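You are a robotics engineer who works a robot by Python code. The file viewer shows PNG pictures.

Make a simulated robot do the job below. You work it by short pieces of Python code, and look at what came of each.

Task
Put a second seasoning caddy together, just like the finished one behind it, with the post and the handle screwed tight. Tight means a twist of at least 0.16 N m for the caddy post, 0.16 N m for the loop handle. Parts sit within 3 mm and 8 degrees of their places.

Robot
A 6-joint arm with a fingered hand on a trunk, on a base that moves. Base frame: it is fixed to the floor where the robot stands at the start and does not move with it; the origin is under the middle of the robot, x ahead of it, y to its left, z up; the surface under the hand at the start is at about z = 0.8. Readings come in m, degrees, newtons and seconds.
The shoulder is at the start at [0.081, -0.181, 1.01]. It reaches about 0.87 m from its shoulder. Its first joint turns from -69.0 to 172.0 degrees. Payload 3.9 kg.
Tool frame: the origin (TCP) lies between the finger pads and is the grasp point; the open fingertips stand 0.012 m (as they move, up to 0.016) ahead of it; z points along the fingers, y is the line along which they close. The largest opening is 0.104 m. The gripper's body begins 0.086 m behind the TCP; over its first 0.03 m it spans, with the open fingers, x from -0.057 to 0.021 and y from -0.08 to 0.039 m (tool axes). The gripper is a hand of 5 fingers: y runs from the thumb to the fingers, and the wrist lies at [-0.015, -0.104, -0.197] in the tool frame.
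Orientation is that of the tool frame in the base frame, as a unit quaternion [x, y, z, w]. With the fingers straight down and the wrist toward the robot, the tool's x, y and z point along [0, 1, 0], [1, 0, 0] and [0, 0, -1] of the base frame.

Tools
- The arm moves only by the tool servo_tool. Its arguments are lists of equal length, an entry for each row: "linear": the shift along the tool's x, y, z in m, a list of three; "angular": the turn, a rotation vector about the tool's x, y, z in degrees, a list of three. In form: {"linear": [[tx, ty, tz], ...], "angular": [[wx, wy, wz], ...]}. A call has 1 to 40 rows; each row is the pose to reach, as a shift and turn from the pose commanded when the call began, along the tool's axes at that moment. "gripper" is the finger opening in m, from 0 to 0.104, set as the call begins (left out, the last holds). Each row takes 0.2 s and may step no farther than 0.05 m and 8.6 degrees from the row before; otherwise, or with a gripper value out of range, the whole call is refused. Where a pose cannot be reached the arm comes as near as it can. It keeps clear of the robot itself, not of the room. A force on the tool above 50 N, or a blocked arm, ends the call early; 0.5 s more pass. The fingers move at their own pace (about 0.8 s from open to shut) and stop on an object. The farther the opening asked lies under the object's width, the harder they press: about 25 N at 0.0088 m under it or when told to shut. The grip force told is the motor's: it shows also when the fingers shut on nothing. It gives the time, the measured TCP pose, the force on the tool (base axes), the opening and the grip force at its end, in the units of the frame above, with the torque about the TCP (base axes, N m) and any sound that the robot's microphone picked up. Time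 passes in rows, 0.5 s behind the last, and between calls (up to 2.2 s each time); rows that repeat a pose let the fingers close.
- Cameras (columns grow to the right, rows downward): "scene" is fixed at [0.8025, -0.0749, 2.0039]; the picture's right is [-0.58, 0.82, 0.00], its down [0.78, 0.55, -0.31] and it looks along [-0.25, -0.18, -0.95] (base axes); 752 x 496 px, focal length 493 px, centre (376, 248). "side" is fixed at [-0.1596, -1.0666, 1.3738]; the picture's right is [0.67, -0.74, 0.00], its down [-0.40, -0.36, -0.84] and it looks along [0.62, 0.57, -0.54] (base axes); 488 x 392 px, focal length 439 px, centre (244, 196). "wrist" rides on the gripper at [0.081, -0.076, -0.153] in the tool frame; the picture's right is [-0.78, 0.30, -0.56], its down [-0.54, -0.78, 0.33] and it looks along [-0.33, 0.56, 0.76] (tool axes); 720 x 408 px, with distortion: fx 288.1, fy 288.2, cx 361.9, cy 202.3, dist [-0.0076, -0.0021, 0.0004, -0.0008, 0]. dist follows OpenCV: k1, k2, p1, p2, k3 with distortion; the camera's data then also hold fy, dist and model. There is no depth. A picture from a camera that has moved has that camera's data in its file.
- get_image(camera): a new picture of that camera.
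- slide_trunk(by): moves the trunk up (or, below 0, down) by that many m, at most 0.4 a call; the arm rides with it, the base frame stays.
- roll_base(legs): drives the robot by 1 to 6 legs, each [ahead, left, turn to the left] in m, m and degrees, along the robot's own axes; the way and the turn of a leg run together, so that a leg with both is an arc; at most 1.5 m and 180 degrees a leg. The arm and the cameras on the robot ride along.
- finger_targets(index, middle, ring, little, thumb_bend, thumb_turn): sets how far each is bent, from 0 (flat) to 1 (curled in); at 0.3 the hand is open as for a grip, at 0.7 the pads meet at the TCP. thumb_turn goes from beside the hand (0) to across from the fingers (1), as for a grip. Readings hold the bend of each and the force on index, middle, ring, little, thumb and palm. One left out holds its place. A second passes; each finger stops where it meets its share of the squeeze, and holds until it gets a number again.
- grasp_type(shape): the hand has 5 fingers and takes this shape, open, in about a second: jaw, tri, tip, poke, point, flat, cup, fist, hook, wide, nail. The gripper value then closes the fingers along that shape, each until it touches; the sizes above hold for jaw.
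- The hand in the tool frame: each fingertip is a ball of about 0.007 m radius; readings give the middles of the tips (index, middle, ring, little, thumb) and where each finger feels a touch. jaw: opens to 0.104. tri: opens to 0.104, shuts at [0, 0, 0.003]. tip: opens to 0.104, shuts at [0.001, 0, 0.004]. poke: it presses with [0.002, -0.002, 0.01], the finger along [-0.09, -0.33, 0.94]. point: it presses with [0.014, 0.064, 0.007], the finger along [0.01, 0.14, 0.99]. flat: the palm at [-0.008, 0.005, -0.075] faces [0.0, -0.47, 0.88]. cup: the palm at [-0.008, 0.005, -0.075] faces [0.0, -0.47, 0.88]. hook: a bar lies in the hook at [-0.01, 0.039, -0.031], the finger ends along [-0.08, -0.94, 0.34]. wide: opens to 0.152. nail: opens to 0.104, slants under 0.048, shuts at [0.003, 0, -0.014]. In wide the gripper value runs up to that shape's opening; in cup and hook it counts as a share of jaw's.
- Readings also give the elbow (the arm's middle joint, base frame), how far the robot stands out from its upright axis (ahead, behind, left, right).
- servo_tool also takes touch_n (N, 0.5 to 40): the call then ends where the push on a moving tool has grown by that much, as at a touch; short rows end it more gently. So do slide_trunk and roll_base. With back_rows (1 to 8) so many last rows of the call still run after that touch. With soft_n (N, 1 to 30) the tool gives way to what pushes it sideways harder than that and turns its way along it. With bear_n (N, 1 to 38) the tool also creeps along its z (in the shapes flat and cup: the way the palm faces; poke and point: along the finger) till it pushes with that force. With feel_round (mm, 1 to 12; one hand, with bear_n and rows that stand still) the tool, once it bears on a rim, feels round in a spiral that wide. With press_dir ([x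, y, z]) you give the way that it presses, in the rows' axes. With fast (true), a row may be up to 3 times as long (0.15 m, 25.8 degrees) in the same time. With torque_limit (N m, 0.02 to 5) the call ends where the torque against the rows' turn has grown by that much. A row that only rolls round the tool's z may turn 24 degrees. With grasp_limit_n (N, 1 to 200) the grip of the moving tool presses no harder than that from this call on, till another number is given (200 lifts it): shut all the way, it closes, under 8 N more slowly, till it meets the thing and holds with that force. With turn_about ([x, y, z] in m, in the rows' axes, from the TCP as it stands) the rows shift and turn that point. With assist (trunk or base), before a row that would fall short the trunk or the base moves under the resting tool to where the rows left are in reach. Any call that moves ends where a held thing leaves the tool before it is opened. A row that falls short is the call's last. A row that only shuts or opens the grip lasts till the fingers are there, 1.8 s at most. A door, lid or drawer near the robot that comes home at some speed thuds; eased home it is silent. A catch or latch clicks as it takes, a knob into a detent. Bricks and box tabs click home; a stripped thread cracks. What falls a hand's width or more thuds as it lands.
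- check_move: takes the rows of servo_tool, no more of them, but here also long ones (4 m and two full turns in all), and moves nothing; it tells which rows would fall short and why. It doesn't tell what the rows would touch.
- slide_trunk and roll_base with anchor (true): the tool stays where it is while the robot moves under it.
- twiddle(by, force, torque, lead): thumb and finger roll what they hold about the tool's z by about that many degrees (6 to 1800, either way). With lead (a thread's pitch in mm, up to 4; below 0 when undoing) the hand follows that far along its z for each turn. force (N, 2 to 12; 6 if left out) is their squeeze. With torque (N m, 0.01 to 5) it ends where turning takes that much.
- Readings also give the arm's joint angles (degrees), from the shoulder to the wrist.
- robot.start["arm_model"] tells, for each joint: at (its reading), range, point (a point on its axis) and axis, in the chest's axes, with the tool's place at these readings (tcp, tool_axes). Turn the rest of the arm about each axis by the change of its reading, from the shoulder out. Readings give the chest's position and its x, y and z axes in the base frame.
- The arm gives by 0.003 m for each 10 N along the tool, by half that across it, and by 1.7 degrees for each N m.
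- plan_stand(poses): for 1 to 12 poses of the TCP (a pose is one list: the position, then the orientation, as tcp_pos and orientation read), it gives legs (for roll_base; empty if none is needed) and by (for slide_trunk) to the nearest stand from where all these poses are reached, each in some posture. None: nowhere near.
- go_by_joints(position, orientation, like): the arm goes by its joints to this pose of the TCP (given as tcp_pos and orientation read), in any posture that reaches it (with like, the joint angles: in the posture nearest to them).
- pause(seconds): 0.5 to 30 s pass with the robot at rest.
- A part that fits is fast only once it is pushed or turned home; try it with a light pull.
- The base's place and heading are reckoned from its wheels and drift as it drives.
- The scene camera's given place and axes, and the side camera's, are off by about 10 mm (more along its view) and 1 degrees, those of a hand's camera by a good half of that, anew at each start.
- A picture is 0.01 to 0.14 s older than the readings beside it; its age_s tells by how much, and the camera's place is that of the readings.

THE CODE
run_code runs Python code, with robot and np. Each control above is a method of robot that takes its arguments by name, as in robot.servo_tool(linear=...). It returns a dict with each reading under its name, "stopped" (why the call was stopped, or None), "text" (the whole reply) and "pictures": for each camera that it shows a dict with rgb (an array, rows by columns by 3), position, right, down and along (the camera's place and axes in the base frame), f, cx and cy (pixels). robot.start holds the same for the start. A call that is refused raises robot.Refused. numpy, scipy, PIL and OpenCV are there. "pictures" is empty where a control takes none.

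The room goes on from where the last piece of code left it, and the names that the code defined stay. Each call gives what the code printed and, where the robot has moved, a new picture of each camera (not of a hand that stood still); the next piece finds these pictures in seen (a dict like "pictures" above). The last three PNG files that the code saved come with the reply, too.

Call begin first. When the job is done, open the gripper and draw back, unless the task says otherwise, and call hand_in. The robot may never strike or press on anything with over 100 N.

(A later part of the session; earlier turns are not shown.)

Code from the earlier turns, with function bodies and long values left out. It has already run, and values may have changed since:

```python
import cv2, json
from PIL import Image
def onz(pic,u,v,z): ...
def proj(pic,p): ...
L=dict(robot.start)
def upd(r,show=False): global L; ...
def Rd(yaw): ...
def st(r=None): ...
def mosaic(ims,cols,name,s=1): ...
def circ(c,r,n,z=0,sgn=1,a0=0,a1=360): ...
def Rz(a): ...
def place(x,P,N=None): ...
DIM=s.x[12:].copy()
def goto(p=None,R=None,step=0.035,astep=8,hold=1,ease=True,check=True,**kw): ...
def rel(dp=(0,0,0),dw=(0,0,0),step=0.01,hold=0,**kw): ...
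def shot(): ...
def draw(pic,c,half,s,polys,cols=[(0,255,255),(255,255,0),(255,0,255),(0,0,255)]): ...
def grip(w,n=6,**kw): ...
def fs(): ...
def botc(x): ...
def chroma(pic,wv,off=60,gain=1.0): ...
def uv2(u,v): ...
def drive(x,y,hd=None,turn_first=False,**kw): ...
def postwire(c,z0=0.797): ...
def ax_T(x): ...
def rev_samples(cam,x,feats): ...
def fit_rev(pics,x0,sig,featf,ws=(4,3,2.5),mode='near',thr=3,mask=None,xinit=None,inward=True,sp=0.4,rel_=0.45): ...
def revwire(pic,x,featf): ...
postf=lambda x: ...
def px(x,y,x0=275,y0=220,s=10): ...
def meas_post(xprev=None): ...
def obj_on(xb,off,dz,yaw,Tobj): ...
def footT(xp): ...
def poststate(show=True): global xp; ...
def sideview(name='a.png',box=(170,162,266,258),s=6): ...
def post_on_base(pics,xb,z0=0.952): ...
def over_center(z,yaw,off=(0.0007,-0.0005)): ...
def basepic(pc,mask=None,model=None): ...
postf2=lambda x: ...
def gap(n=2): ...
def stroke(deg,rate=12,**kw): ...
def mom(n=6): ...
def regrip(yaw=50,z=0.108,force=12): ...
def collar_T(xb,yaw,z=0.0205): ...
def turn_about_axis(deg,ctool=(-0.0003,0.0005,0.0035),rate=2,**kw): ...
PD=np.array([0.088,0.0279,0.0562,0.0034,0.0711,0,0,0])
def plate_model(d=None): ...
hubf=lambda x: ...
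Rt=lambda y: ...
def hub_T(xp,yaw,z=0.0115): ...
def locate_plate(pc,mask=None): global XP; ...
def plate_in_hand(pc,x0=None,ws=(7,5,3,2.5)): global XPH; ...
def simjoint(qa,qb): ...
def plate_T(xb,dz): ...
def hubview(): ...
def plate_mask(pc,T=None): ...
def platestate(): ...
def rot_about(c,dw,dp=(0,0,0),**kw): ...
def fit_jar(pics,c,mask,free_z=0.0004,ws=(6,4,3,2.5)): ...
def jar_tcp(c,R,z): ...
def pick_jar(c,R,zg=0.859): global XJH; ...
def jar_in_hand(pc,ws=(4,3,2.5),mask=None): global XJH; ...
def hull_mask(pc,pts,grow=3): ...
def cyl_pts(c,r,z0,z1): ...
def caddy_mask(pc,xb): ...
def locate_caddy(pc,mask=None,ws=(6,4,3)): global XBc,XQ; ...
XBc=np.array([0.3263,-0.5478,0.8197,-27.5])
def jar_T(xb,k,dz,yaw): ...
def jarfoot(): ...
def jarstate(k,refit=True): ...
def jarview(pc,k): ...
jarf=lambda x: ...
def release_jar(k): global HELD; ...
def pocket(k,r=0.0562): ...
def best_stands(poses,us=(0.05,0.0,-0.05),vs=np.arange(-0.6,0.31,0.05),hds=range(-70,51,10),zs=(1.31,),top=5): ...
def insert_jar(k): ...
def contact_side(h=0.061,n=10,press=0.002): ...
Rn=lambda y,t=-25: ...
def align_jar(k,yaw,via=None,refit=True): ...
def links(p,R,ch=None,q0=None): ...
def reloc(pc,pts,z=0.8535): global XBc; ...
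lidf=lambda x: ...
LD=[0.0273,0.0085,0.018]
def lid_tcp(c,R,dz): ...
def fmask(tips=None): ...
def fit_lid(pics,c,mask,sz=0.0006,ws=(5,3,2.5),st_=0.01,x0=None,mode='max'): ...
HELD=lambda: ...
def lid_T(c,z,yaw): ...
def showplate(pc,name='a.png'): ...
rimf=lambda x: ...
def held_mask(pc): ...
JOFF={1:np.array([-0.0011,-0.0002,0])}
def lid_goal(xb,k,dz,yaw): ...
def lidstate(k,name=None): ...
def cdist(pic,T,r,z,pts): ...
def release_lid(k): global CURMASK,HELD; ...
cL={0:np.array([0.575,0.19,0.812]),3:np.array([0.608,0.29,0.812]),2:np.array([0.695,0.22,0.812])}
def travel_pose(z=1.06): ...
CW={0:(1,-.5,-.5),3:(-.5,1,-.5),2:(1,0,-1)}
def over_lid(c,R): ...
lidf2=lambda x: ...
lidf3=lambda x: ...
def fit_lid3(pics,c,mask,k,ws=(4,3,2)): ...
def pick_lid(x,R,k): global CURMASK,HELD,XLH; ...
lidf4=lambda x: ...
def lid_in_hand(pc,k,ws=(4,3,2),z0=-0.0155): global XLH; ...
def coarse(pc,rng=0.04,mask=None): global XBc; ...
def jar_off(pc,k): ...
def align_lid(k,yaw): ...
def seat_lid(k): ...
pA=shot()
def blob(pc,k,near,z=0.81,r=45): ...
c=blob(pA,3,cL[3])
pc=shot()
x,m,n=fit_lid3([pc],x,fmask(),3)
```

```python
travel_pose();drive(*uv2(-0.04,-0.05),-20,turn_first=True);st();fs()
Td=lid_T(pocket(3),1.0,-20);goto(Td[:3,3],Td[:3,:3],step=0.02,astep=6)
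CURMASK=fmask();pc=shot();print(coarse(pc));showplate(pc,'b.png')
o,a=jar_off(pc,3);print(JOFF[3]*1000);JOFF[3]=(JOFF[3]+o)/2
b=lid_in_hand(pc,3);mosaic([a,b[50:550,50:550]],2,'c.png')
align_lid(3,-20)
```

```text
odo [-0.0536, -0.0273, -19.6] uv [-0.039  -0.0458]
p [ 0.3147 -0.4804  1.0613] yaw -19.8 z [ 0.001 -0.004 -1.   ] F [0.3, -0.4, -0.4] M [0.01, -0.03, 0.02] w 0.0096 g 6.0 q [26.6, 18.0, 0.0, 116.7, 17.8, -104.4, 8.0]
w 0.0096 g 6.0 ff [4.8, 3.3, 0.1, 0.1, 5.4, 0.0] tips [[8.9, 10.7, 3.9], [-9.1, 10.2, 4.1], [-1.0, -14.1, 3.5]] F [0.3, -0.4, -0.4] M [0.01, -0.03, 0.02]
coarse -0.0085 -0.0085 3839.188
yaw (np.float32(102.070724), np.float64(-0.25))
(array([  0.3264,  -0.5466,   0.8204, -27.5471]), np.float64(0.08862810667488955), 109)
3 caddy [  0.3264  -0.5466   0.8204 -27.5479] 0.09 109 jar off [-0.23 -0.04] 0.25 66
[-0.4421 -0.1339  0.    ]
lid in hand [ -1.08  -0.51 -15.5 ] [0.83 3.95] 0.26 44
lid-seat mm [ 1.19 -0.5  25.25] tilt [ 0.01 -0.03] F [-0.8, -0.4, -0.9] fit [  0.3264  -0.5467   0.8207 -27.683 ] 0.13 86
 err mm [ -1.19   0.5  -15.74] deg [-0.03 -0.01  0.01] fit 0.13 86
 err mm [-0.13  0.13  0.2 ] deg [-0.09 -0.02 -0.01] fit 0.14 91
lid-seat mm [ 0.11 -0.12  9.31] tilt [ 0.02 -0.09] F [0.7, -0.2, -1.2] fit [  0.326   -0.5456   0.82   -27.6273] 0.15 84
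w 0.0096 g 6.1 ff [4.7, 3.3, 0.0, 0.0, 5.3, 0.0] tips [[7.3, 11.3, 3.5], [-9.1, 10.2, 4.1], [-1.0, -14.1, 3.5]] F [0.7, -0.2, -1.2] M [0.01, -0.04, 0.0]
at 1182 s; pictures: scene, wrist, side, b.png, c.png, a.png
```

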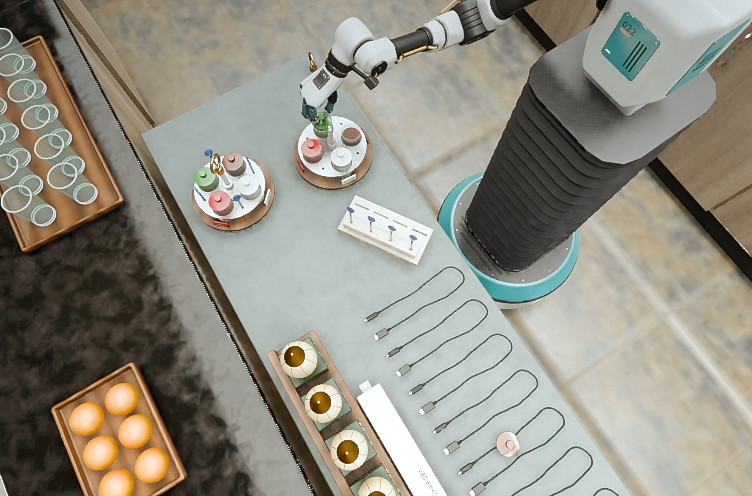

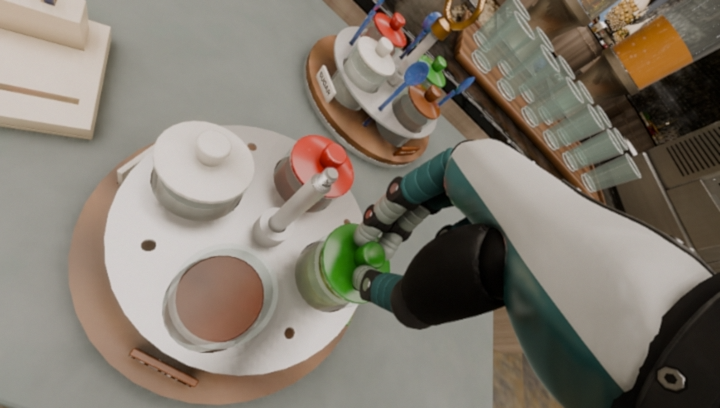

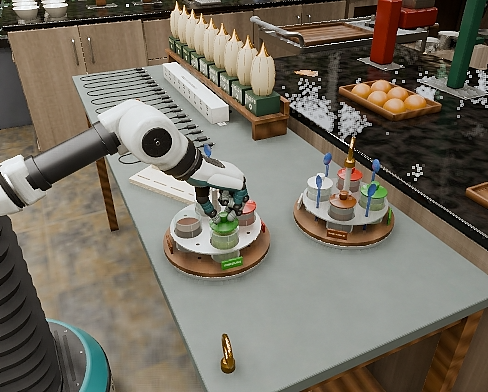

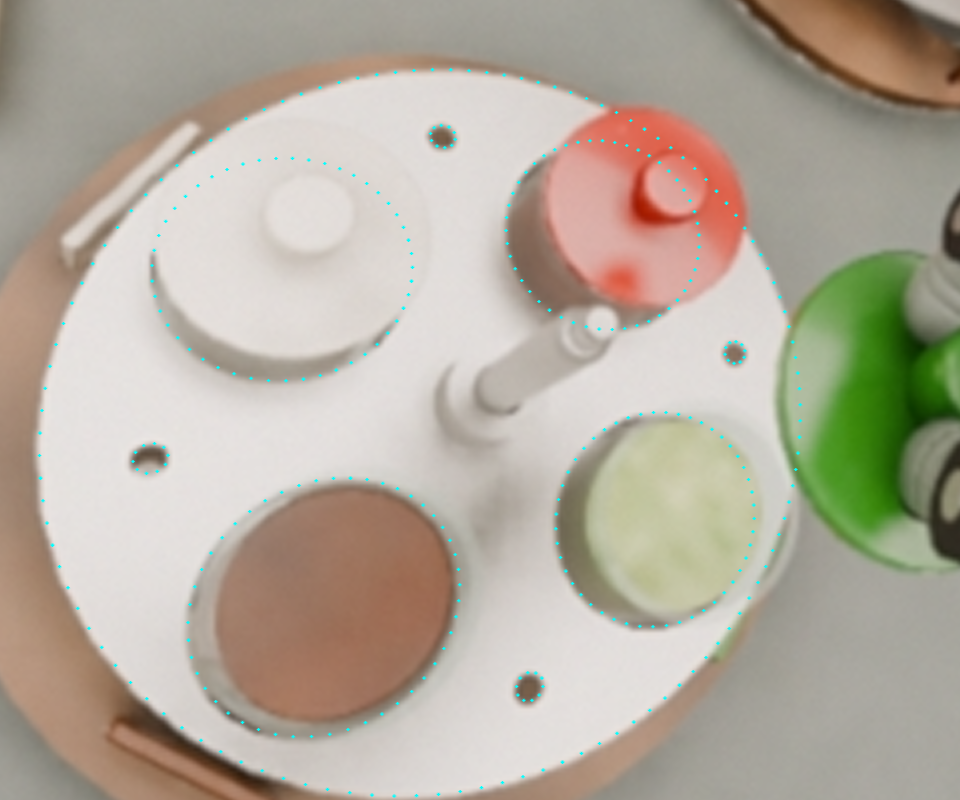

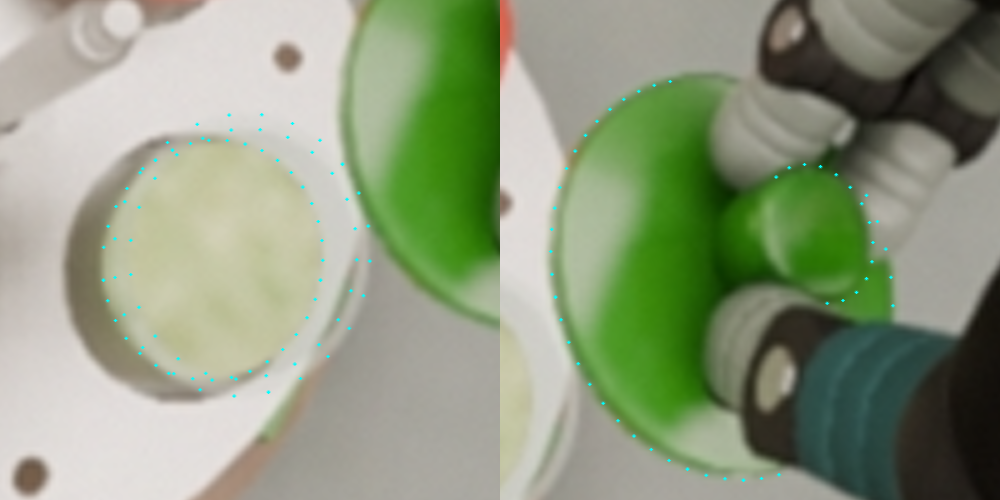

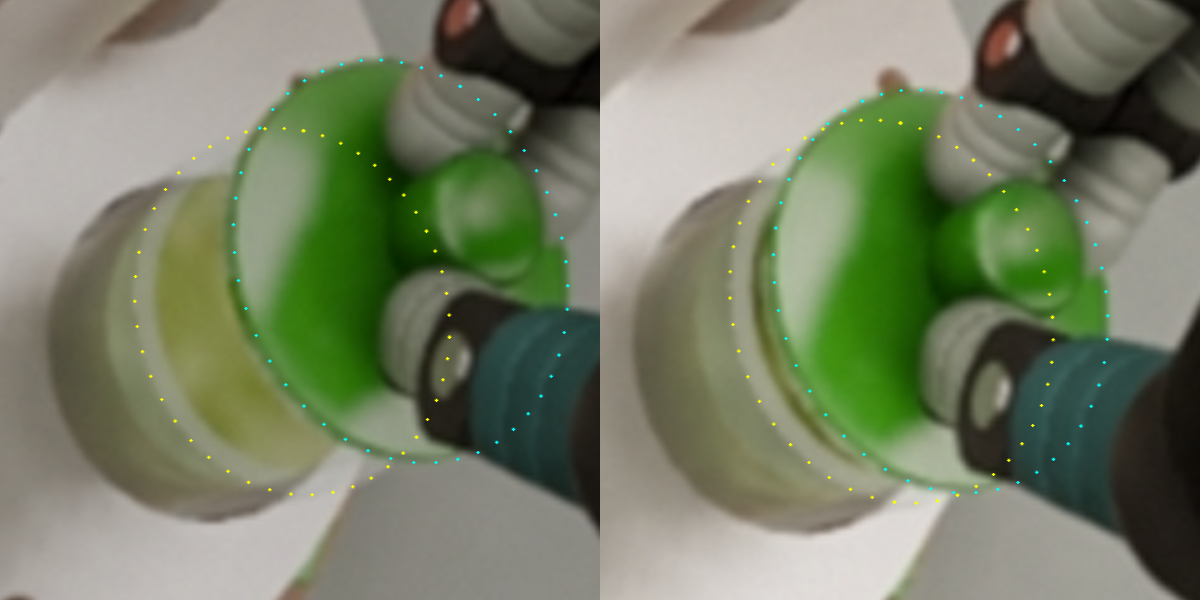

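```python
e=seat_lid(3);Image.open('a.png').save('c.png')
if e[2]<0.0012:release_lid(3)
sideview('b.png')
```

```text
STOPPED: stopped in row 14: the force on the tool changed by as much as was asked; the commanded pose now lies on the row's line, as far along as the tool got
lid-seat mm [-0.19 -0.56 -0.45] tilt [ 0.05 -0.11] F [0.4, -0.2, -0.1] fit [  0.3266  -0.5464   0.8194 -27.637 ] 0.14 86
w 0.0096 g 5.9 ff [4.9, 3.4, 0.0, 0.1, 5.6, 0.1] tips [[7.3, 11.3, 3.5], [-9.1, 10.2, 4.1], [-1.0, -14.1, 3.5]] F [0.4, -0.2, -0.1] M [-0.02, 0.01, -0.01]
w 0.0325 g 0.0 ff [0.1, 0.1, 0.1, 0.1, 0.1, 0.0] tips [[7.8, 22.8, 4.0], [-8.9, 22.6, 4.3], [-0.3, -24.6, 3.2]] F [0.0, -0.1, 1.1] M [-0.01, 0.02, 0.01]
lid off [ 1.63 -2.28 -4.33] [-0.2  0.3] 0.13 55
lid off [ 1.21 -2.35 -5.65] [ 0.2 -1.3] 0.27 63
at 1190 s; pictures: scene, wrist, side, c.png, a.png, b.png
```

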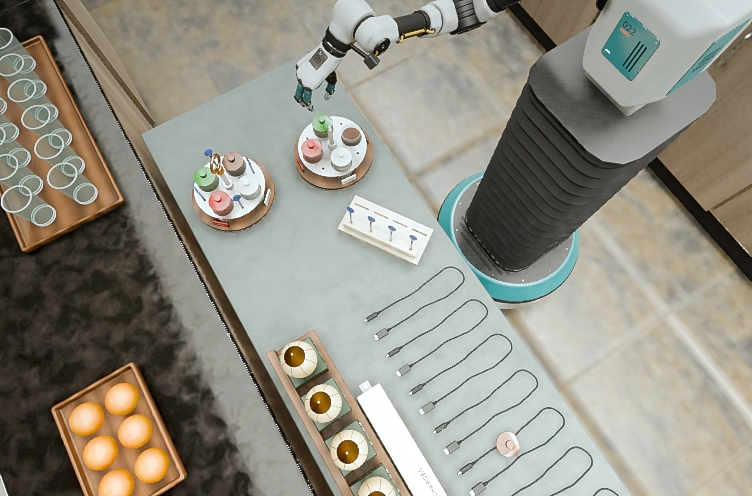

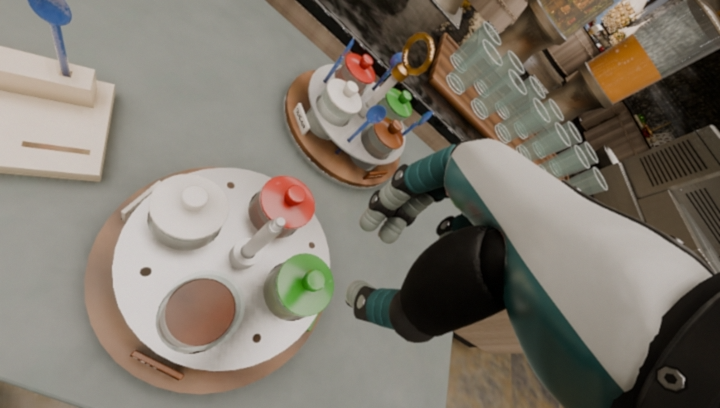

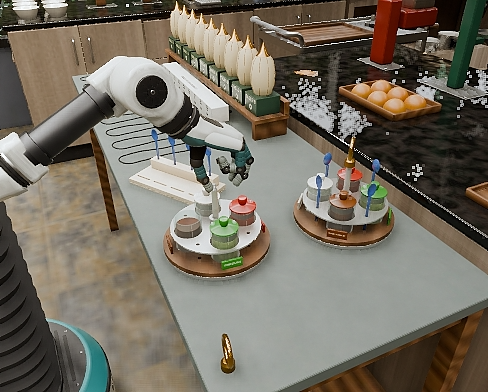

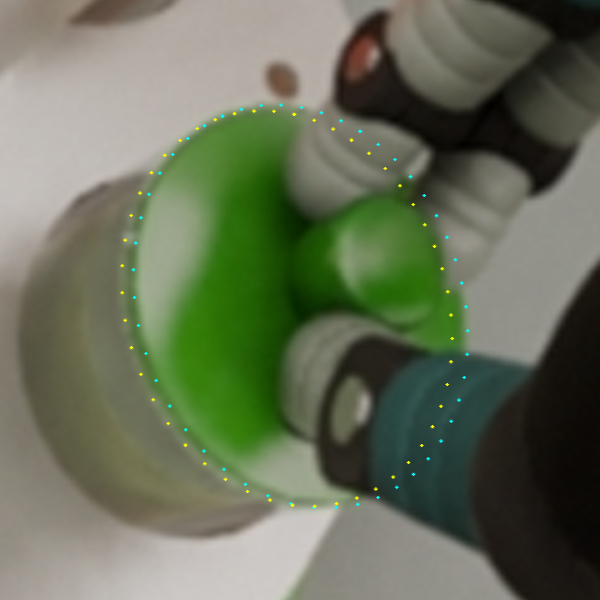

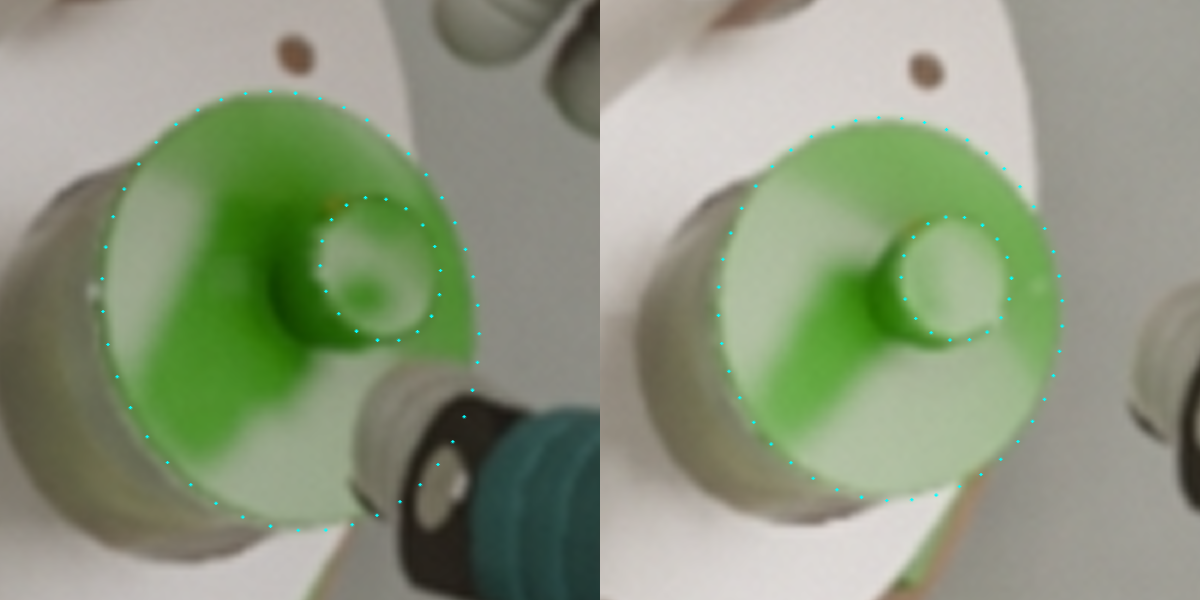

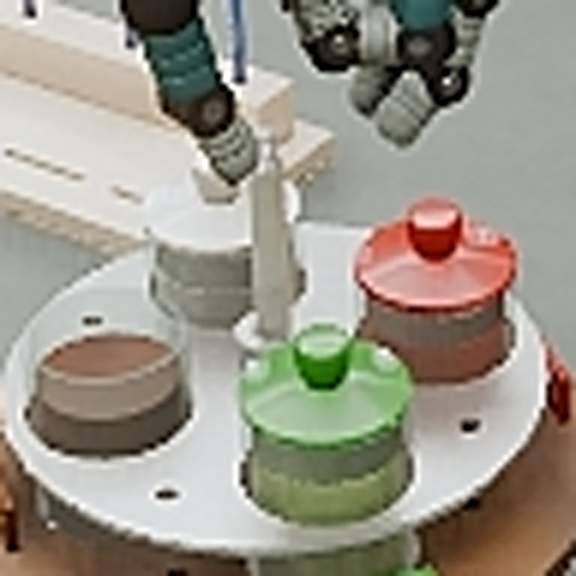

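```python
travel_pose();drive(*uv2(0.0,0.08),50);st()
grip(0.036,n=2)
goto([0.68,0.21,0.92],Rd(-5),step=0.025);pA=shot()
goto([0.68,0.22,0.89],Rd(45),step=0.025);pB=shot();st()
c=blob(pB,2,[0.68,0.22])
x,m,n=fit_rev([chroma(p,CW[2],60,1.0) for p in(pA,pB)],[c[0],c[1],0.8093,0,0,*LD],[.01,.01,.01,1e-3,1e-3,.001,1e-6,1e-6],lambda x:lidf3(x)[:2],ws=(6,4,3,2),thr=3,mask=fmask(),mode='max');print(x,m,n)
mosaic([draw(p,x[:3],(50,50),6,[revwire(p,x,lidf3)]) for p in(pA,pB)],2,'a.png')
```

```text
odo [0.0283, 0.0693, 50.8] uv [-0.0005  0.0749]
p [0.5743 0.2684 1.0593] yaw 50.6 z [ 0.004  0.005 -1.   ] F [-0.1, -0.4, 0.3] M [0.0, -0.02, -0.01] w 0.0323 g 0.1 q [26.5, 17.5, 0.0, 117.0, 17.4, -104.5, 7.9]
p [0.6792 0.2194 0.8912] yaw 44.8 z [ 0.004  0.005 -1.   ] F [0.2, 0.2, -0.6] M [0.01, -0.01, 0.0] w 0.0352 g 0.1 q [16.6, 27.5, 0.0, 89.3, 23.7, -68.3, 5.7]
blob 4.460865333181371 [ 288  244   60   66 2956]
[0.6819 0.2182 0.808  0.     0.     0.0273 0.0085 0.018 ] 0.19 87
at 1202 s; pictures: scene, wrist, side, a.png
```

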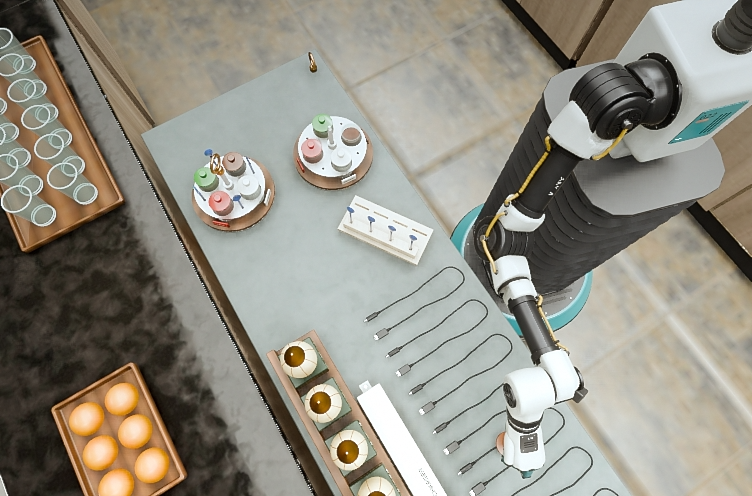

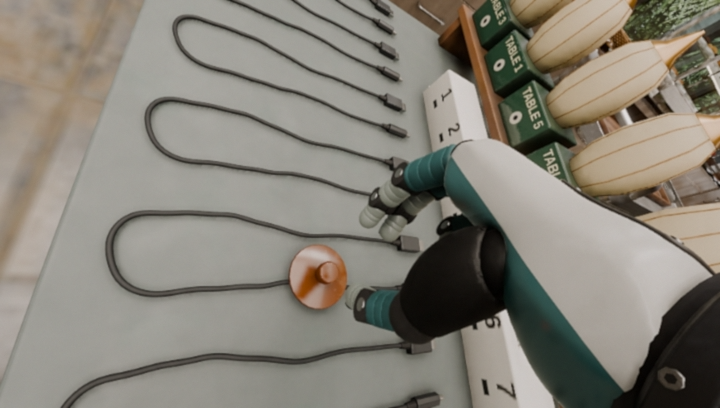

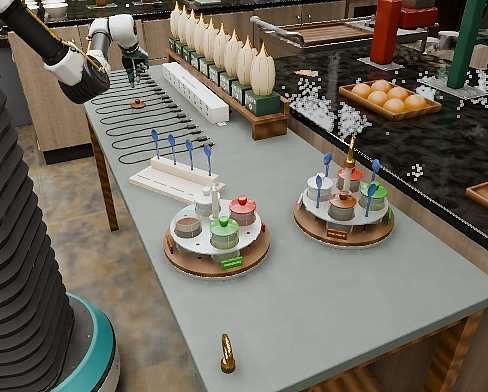

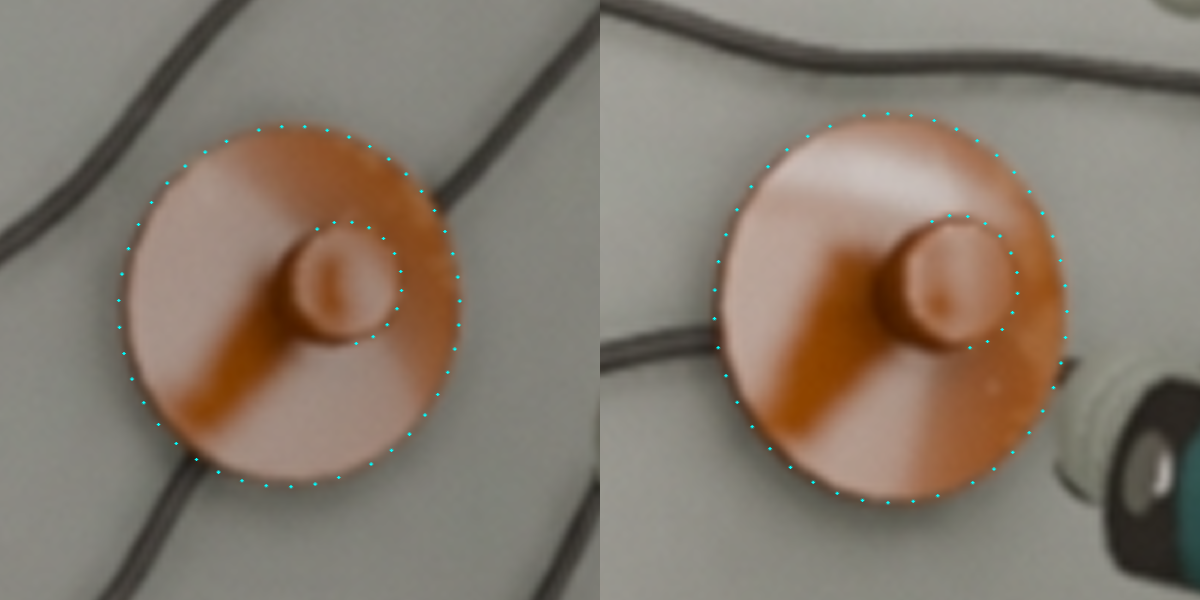

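```python
x[2]=0.809
goto(lid_tcp(x,Rd(30),0.035),Rd(30),step=0.012);pc=shot();x,m,n=fit_lid3([pc],x,fmask(),2);print(x,m,n)
pick_lid(x,Rd(30),2)
```

```text
[ 0.6821  0.2188  0.809  -0.      0.      0.0271  0.0085  0.018 ] 0.28 38
[0.6826 0.2186 0.809 ] 0.027040693702837893 err [0.3432 0.2525 0.6312] 0.24 28
before [  0.94   0.35 -14.87]
w 0.0099 g 5.5 ff [3.5, 3.2, 0.1, 0.0, 5.6, 0.0] tips [[9.4, 11.3, 3.8], [-8.8, 11.3, 4.4], [0.1, -14.4, 3.6]] F [-0.1, 0.5, 0.6] M [0.0, 0.03, 0.01]
w 0.0098 g 6.0 ff [3.4, 2.5, 0.0, 0.0, 5.4, 0.1] tips [[9.4, 11.3, 3.8], [-8.8, 11.3, 4.4], [-0.4, -13.7, 3.0]] F [-0.3, -0.3, -1.5] M [0.02, 0.03, 0.02]
lid in hand [  0.08  -0.15 -15.5 ] [ 1.98 -1.95] 0.22 43
at 1211 s; pictures: scene, wrist, side, a.png
```

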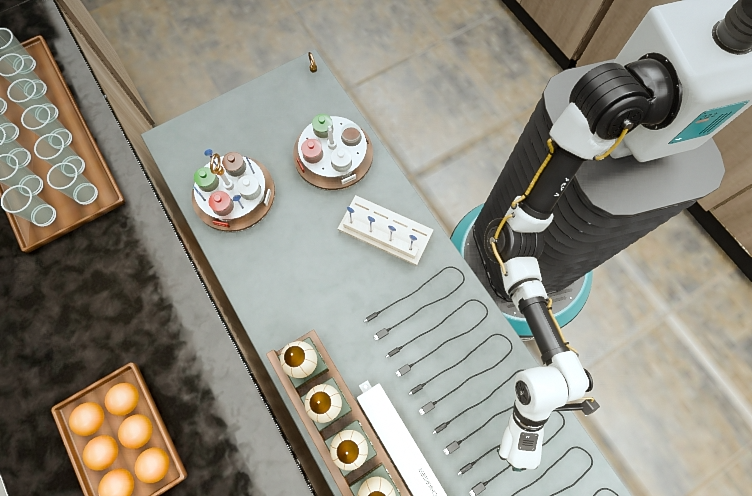

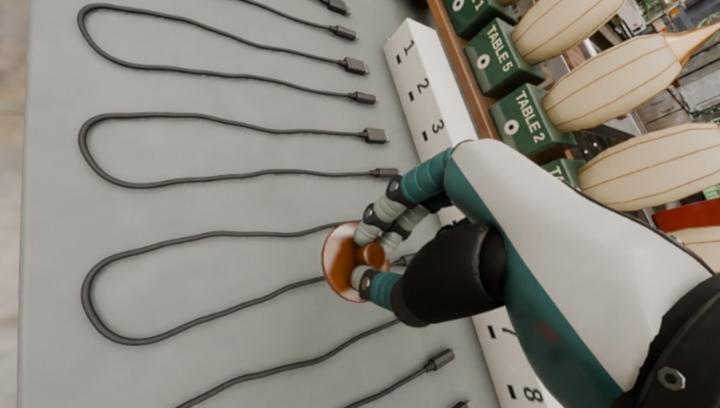

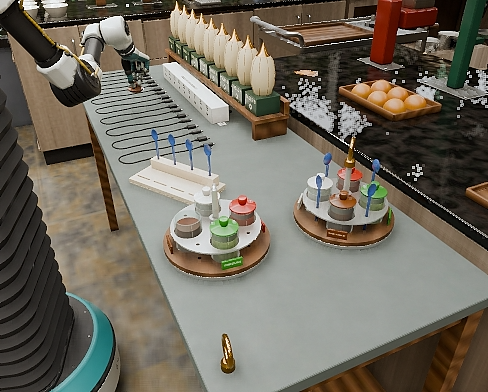

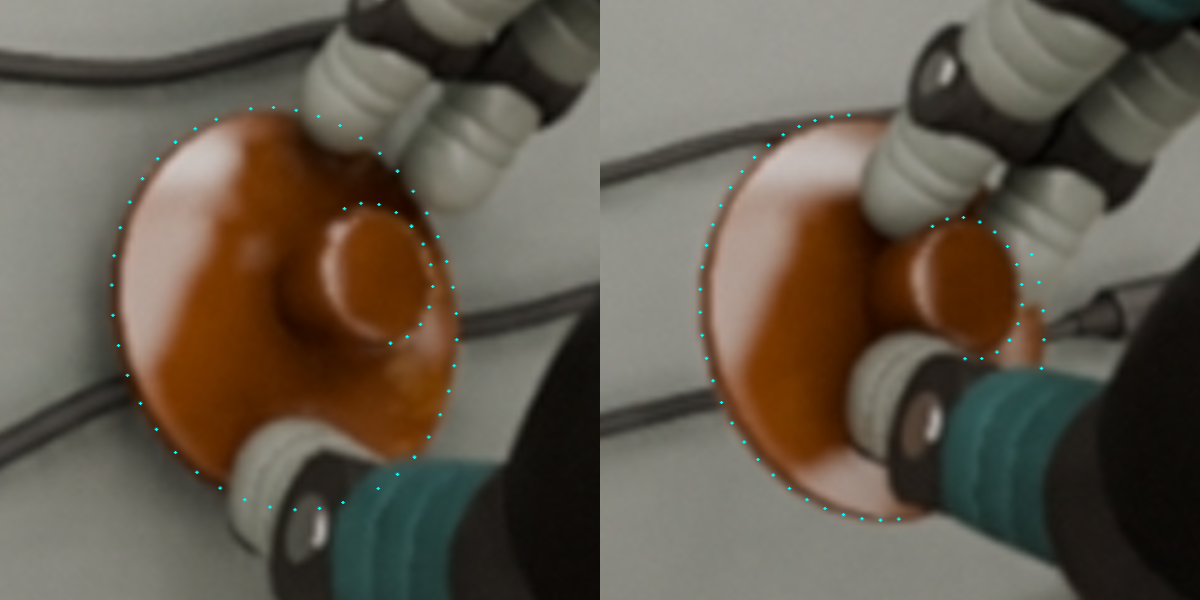

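```python
travel_pose();drive(*uv2(-0.01,0.18),-30,turn_first=True);st();fs()
Td=lid_T(pocket(2),1.0,-75);goto(Td[:3,3],Td[:3,:3],step=0.02,astep=6)
CURMASK=fmask();pc=shot();print(coarse(pc));showplate(pc,'b.png')
o,a=jar_off(pc,2);print(JOFF[2]*1000);JOFF[2]=(JOFF[2]+o)/2
b=lid_in_hand(pc,2);mosaic([a,b[50:550,50:550]],2,'c.png')
align_lid(2,-75)
```

```text
odo [0.057, 0.1667, -30.9] uv [-0.0114  0.1758]
p [ 0.3367 -0.3419  1.0622] yaw -30.9 z [ 0.  0. -1.] F [-0.5, 0.1, -0.1] M [0.01, 0.05, -0.02] w 0.0102 g 6.9 q [26.9, 18.0, 0.0, 116.8, 18.3, -104.9, 8.3]
w 0.0102 g 6.9 ff [3.1, 3.2, 0.0, 0.1, 5.4, 0.0] tips [[9.1, 10.9, 4.3], [-8.8, 11.3, 4.4], [-0.4, -13.7, 3.0]] F [-0.5, 0.1, -0.1] M [0.01, 0.05, -0.02]
coarse -0.01 -0.0055 3243.4233
yaw (np.float32(83.99822), np.float64(-0.25))
(array([  0.3164,  -0.5528,   0.82  , -28.3958]), np.float64(0.10577346847447663), 96)
2 caddy [  0.3165  -0.5528   0.82   -28.3934] 0.1 96 jar off [0.03 0.38] 0.26 67
[0.0293 0.7468 0.    ]
lid in hand [ -0.23  -0.8  -15.5 ] [0.67 5.73] 0.28 42
lid-seat mm [-0.77  0.19 24.93] tilt [ 0.23 -0.26] F [0.3, 0.5, -0.6] fit [  0.3167  -0.5531   0.8196 -28.2274] 0.13 87
 err mm [  0.77  -0.2  -15.42] deg [-0.26 -0.23 -0.17] fit 0.13 86
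 err mm [-0.44  0.13  0.04] deg [-0.28 -0.14 -0.07] fit 0.12 82
 err mm [-0.32  0.12 -0.01] deg [-0.29 -0.15 -0.07] fit 0.11 79
lid-seat mm [ 0.32 -0.12  9.52] tilt [ 0.15 -0.29] F [0.5, -0.3, -0.4] fit [  0.3167  -0.5538   0.8199 -28.4226] 0.11 79
w 0.01 g 5.8 ff [3.3, 3.0, 0.0, 0.1, 5.1, 0.0] tips [[9.0, 10.9, 3.4], [-8.8, 11.3, 4.4], [0.0, -14.0, 2.8]] F [0.5, -0.3, -0.4] M [-0.02, 0.02, -0.01]
at 1229 s; pictures: scene, wrist, side, b.png, c.png, a.png
```

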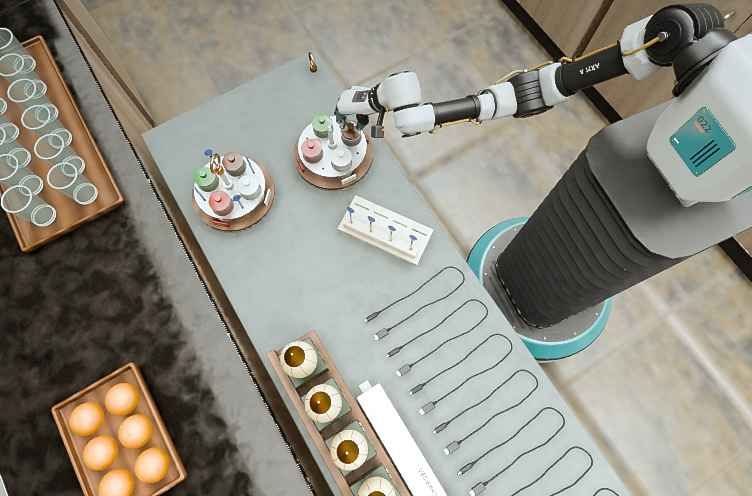

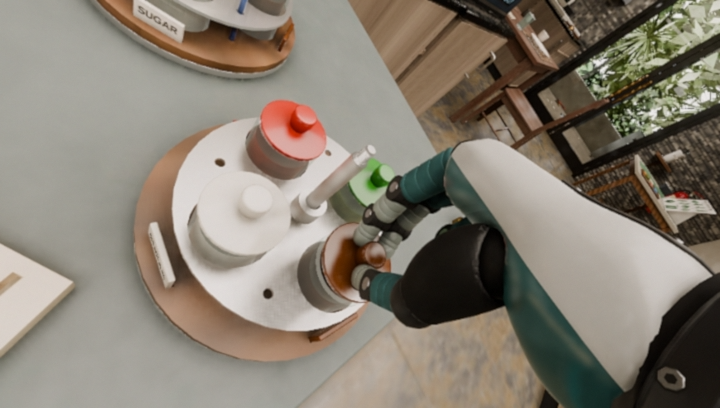

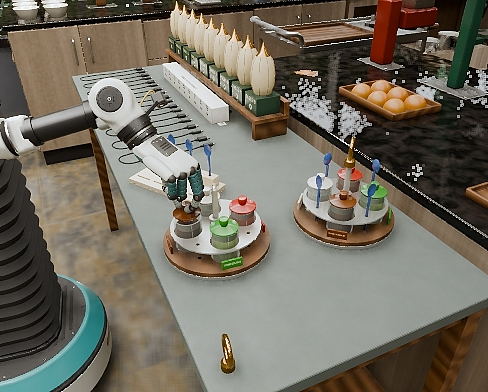

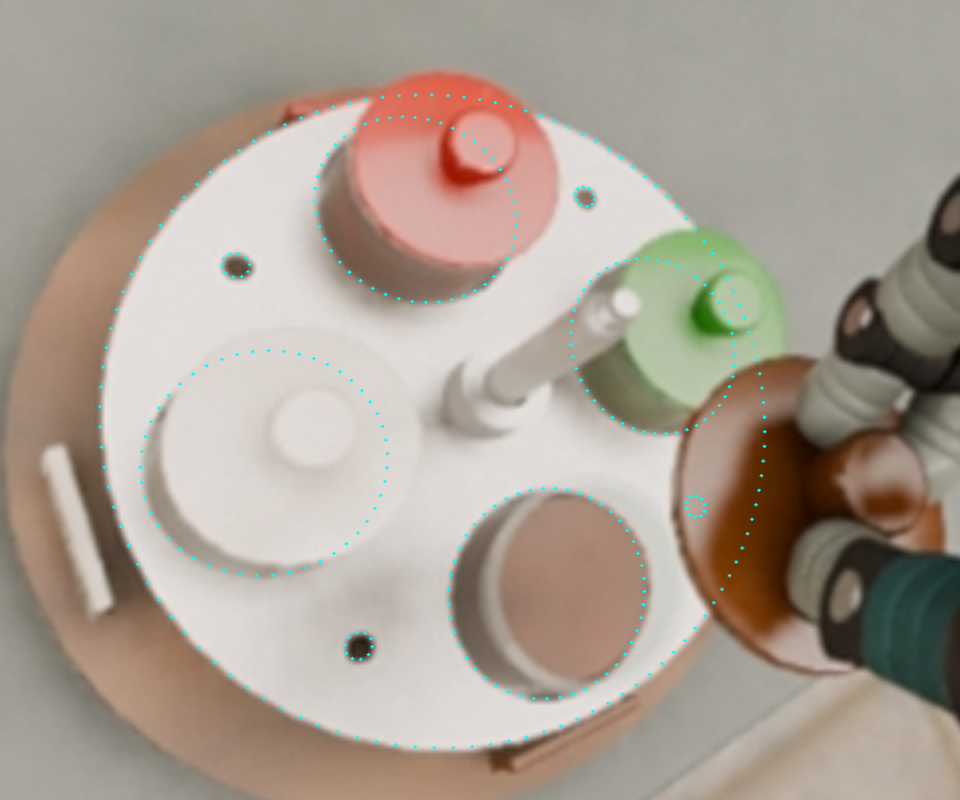

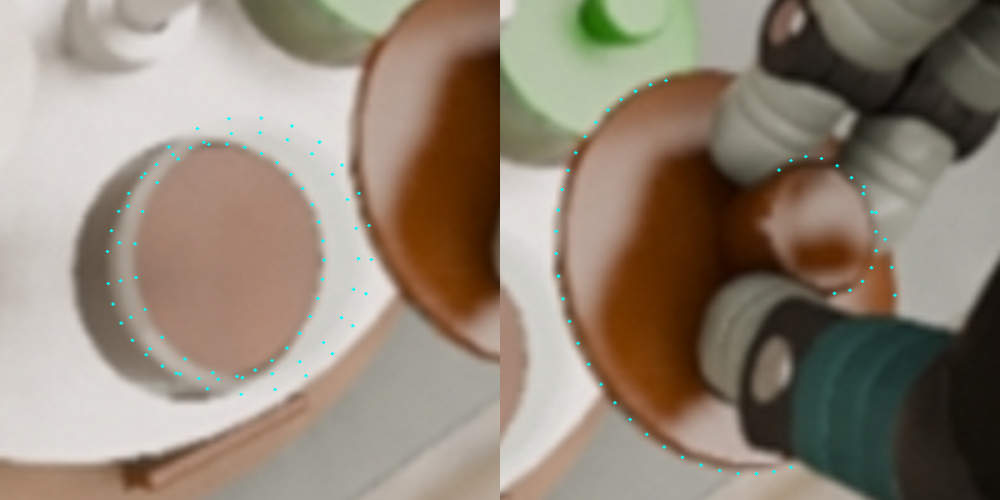

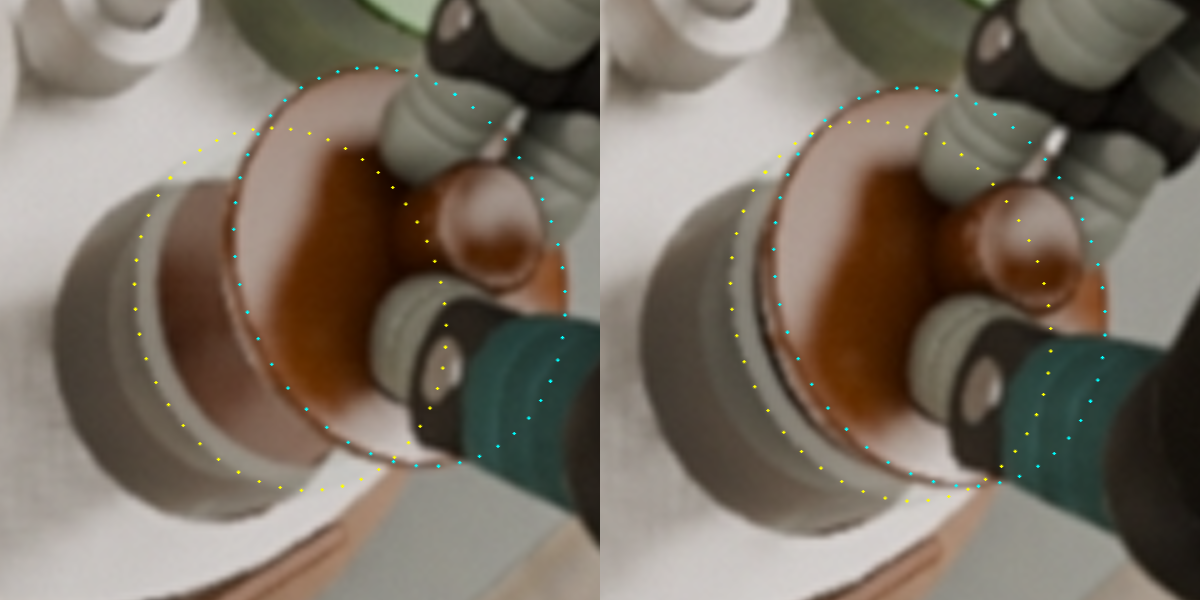

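```python
e=seat_lid(2);Image.open('a.png').save('c.png')
if e[2]<0.0012:release_lid(2)
sideview('b.png')
```

```text
STOPPED: stopped in row 13: the force on the tool changed by as much as was asked; the commanded pose now lies on the row's line, as far along as the tool got
lid-seat mm [-0.35 -0.11  0.24] tilt [ 0.13 -0.31] F [-0.2, 0.6, 0.3] fit [  0.3166  -0.553    0.8198 -28.3945] 0.1 79
w 0.0091 g 6.4 ff [4.0, 2.7, 0.0, 0.0, 5.9, 0.0] tips [[9.0, 10.9, 3.4], [-8.8, 11.3, 4.4], [0.9, -13.3, 4.2]] F [-0.2, 0.6, 0.3] M [0.0, 0.02, -0.01]
w 0.031 g 0.1 ff [0.0, 0.1, 0.0, 0.0, 0.0, 0.1] tips [[8.9, 22.9, 4.5], [-9.2, 24.0, 3.3], [0.1, -23.9, 3.5]] F [0.2, 0.7, -0.3] M [0.02, 0.01, -0.02]
lid off [-0.39 -0.79 -1.88] [ 1.  -1.1] 0.21 55
lid off [-0.16 -0.43 -1.59] [ 2.4 -1.3] 0.15 62
at 1237 s; pictures: scene, wrist, side, c.png, a.png, b.png
```

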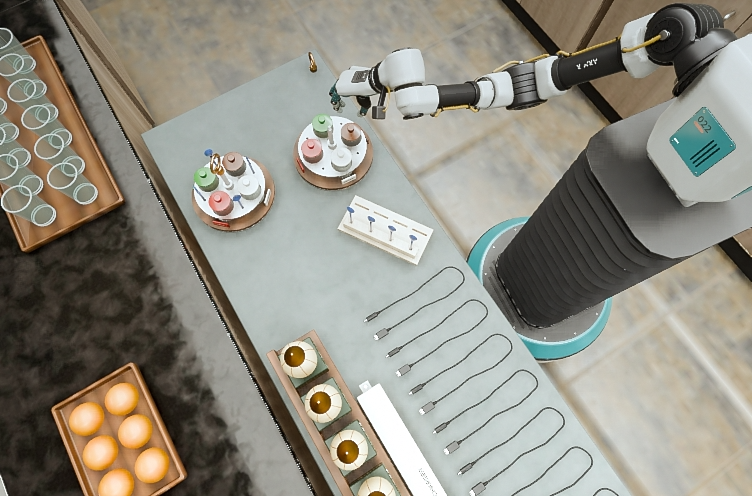

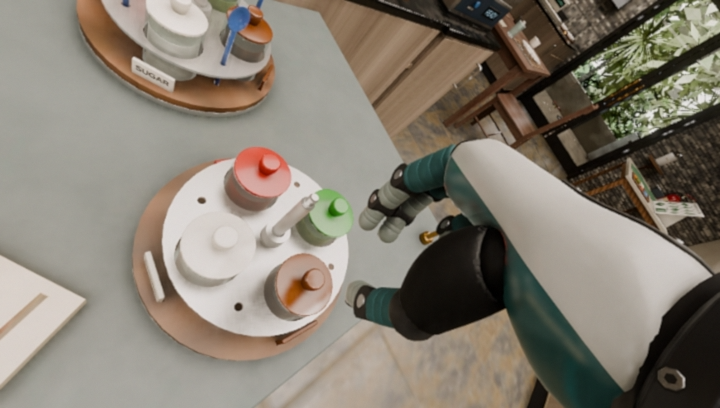

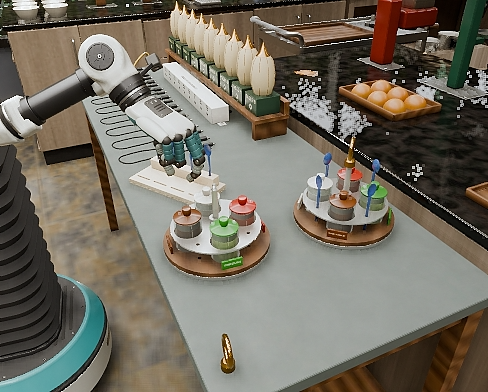

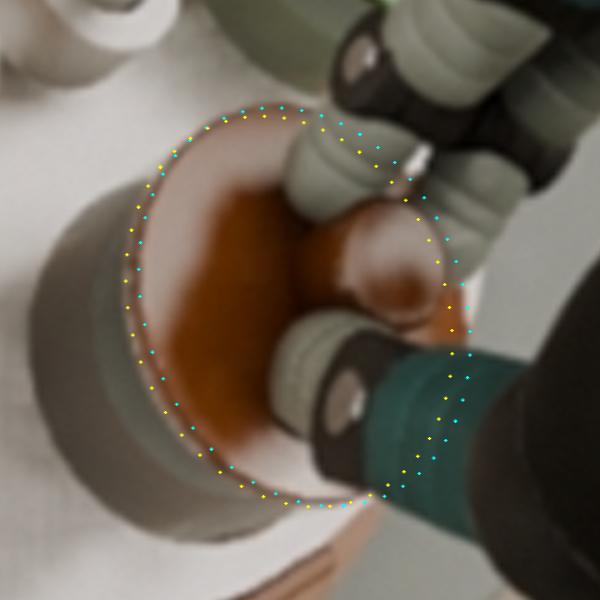

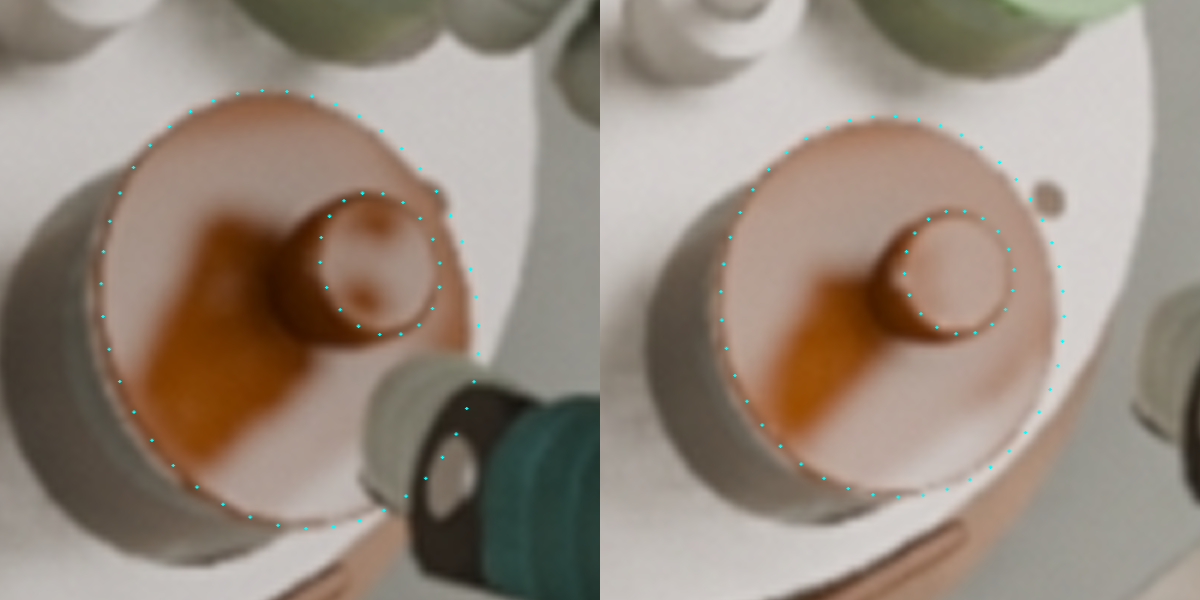

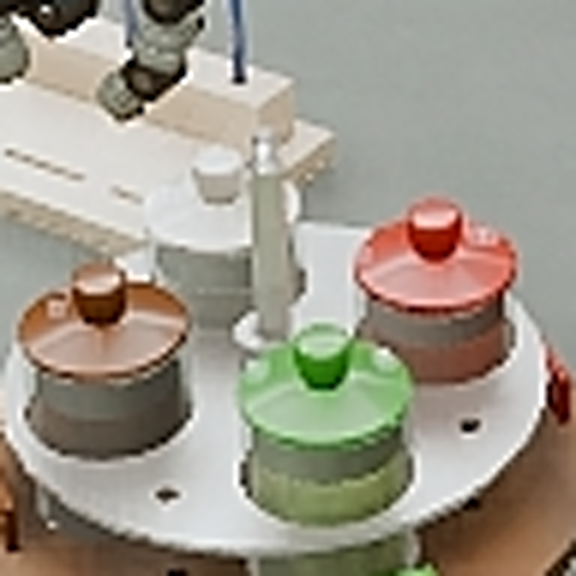

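```python
goto([0.30,-0.50,1.03],Rd(-60),step=0.025)
upd(robot.grasp_type(shape='tip'));grip(0.03,n=4);print(np.array(L['fingertips'])*1000)
for p,R in (([0.33,-0.47,0.97],Rn(-28,-30)),([0.30,-0.50,0.97],Rn(-55,-30)),([0.36,-0.49,0.97],Rn(5,-30))):
    print(links(np.array(p),R)[0],(np.array(p)+R@[0.081,-0.076,-0.153]).round(3))
```

```text
[[  1.1  22.3   3.5]
 [ -9.6  -4.5 -47.1]
 [-25.6  -6.8 -55.1]
 [-36.6  -8.  -62.5]
 [  0.  -22.2   3.4]]
[ 25.  15.   0.  90.  -8. -74. -15.] [ 0.332 -0.305  1.062]
[ 32.  14.   0.  76. -24. -79.   8.] [ 0.377 -0.354  1.062]
[ 27.  26.   0.  88.  28. -68. -47.] [ 0.272 -0.351  1.062]
at 1242 s; pictures: scene, wrist, side
```

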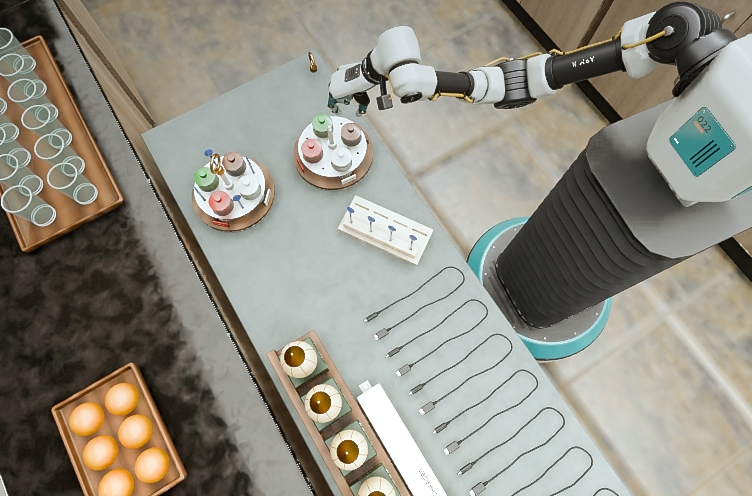

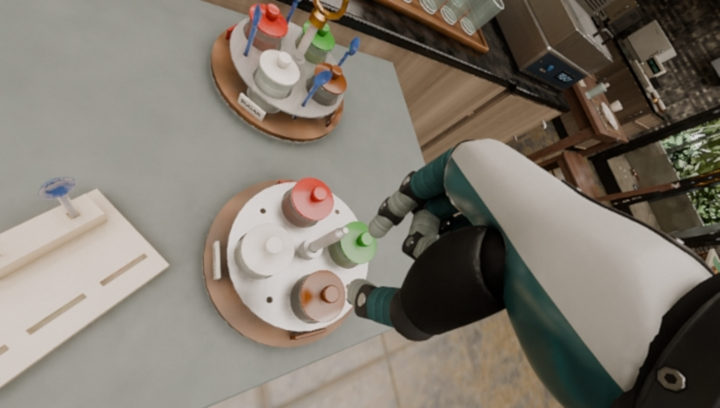

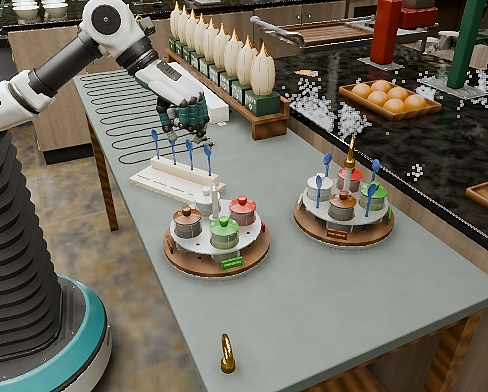

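```python
CURMASK=fmask();HV=[]
for p,R in (([0.31,-0.47,0.95],Rn(-15,-33)),([0.40,-0.51,0.95],Rn(-62,-33))):
    print(links(np.array(p),R)[0],(np.array(p)+R@[0.081,-0.076,-0.153]).round(3))
    goto(np.array(p)+[0,0,0.05],R,step=0.02,astep=6);goto(p,R,step=0.015,touch_n=3);HV.append(shot());rel([0,0,0.05],step=0.02)
ims=[]
for pc in HV:
    print(locate_caddy(pc,CURMASK),XQ);hs=np.vstack([circ((Rz(45+90*k)@[0.071,0,0])[:2],0.0033,12)[0] for k in range(4)])
    xb=np.r_[XQ[:2],XQ[2]-0.0338,XQ[3]]
    ims.append(draw(pc,XBc[:3]+[0,0,0.02],(110,130),3,[place(xb,circ((0,0),DIM[0],90)[0]),place(xb,hs),place(XQ,hs)]))
mosaic(ims,2,'a.png');print(DIM,PD)
```

```text
[ 17.  21.   0.  96.   4. -68. -25.] [ 0.276 -0.304  1.034]
[ 55.   5.   0.  29. -44. -66.  29.] [ 0.498 -0.372  1.034]
OFF by [ 0.0002 -0.0003  0.0041] 0.3 deg
(array([  0.3158,  -0.5534,   0.8201, -28.4356]), np.float64(0.17284955858218312), 80) [  0.3151  -0.5532   0.8539 -28.4856]
(array([  0.3176,  -0.5528,   0.8207, -28.4413]), np.float64(0.13069515313716246), 83) [  0.3169  -0.5526   0.8545 -28.4913]
[0.1084 0.0279 0.0562 0.0034 0.0711 0.0966 0.0204 0.0023] [0.0902 0.0277 0.0562 0.0032 0.0709 0.     0.     0.    ]
at 1255 s; pictures: scene, wrist, side, a.png
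```

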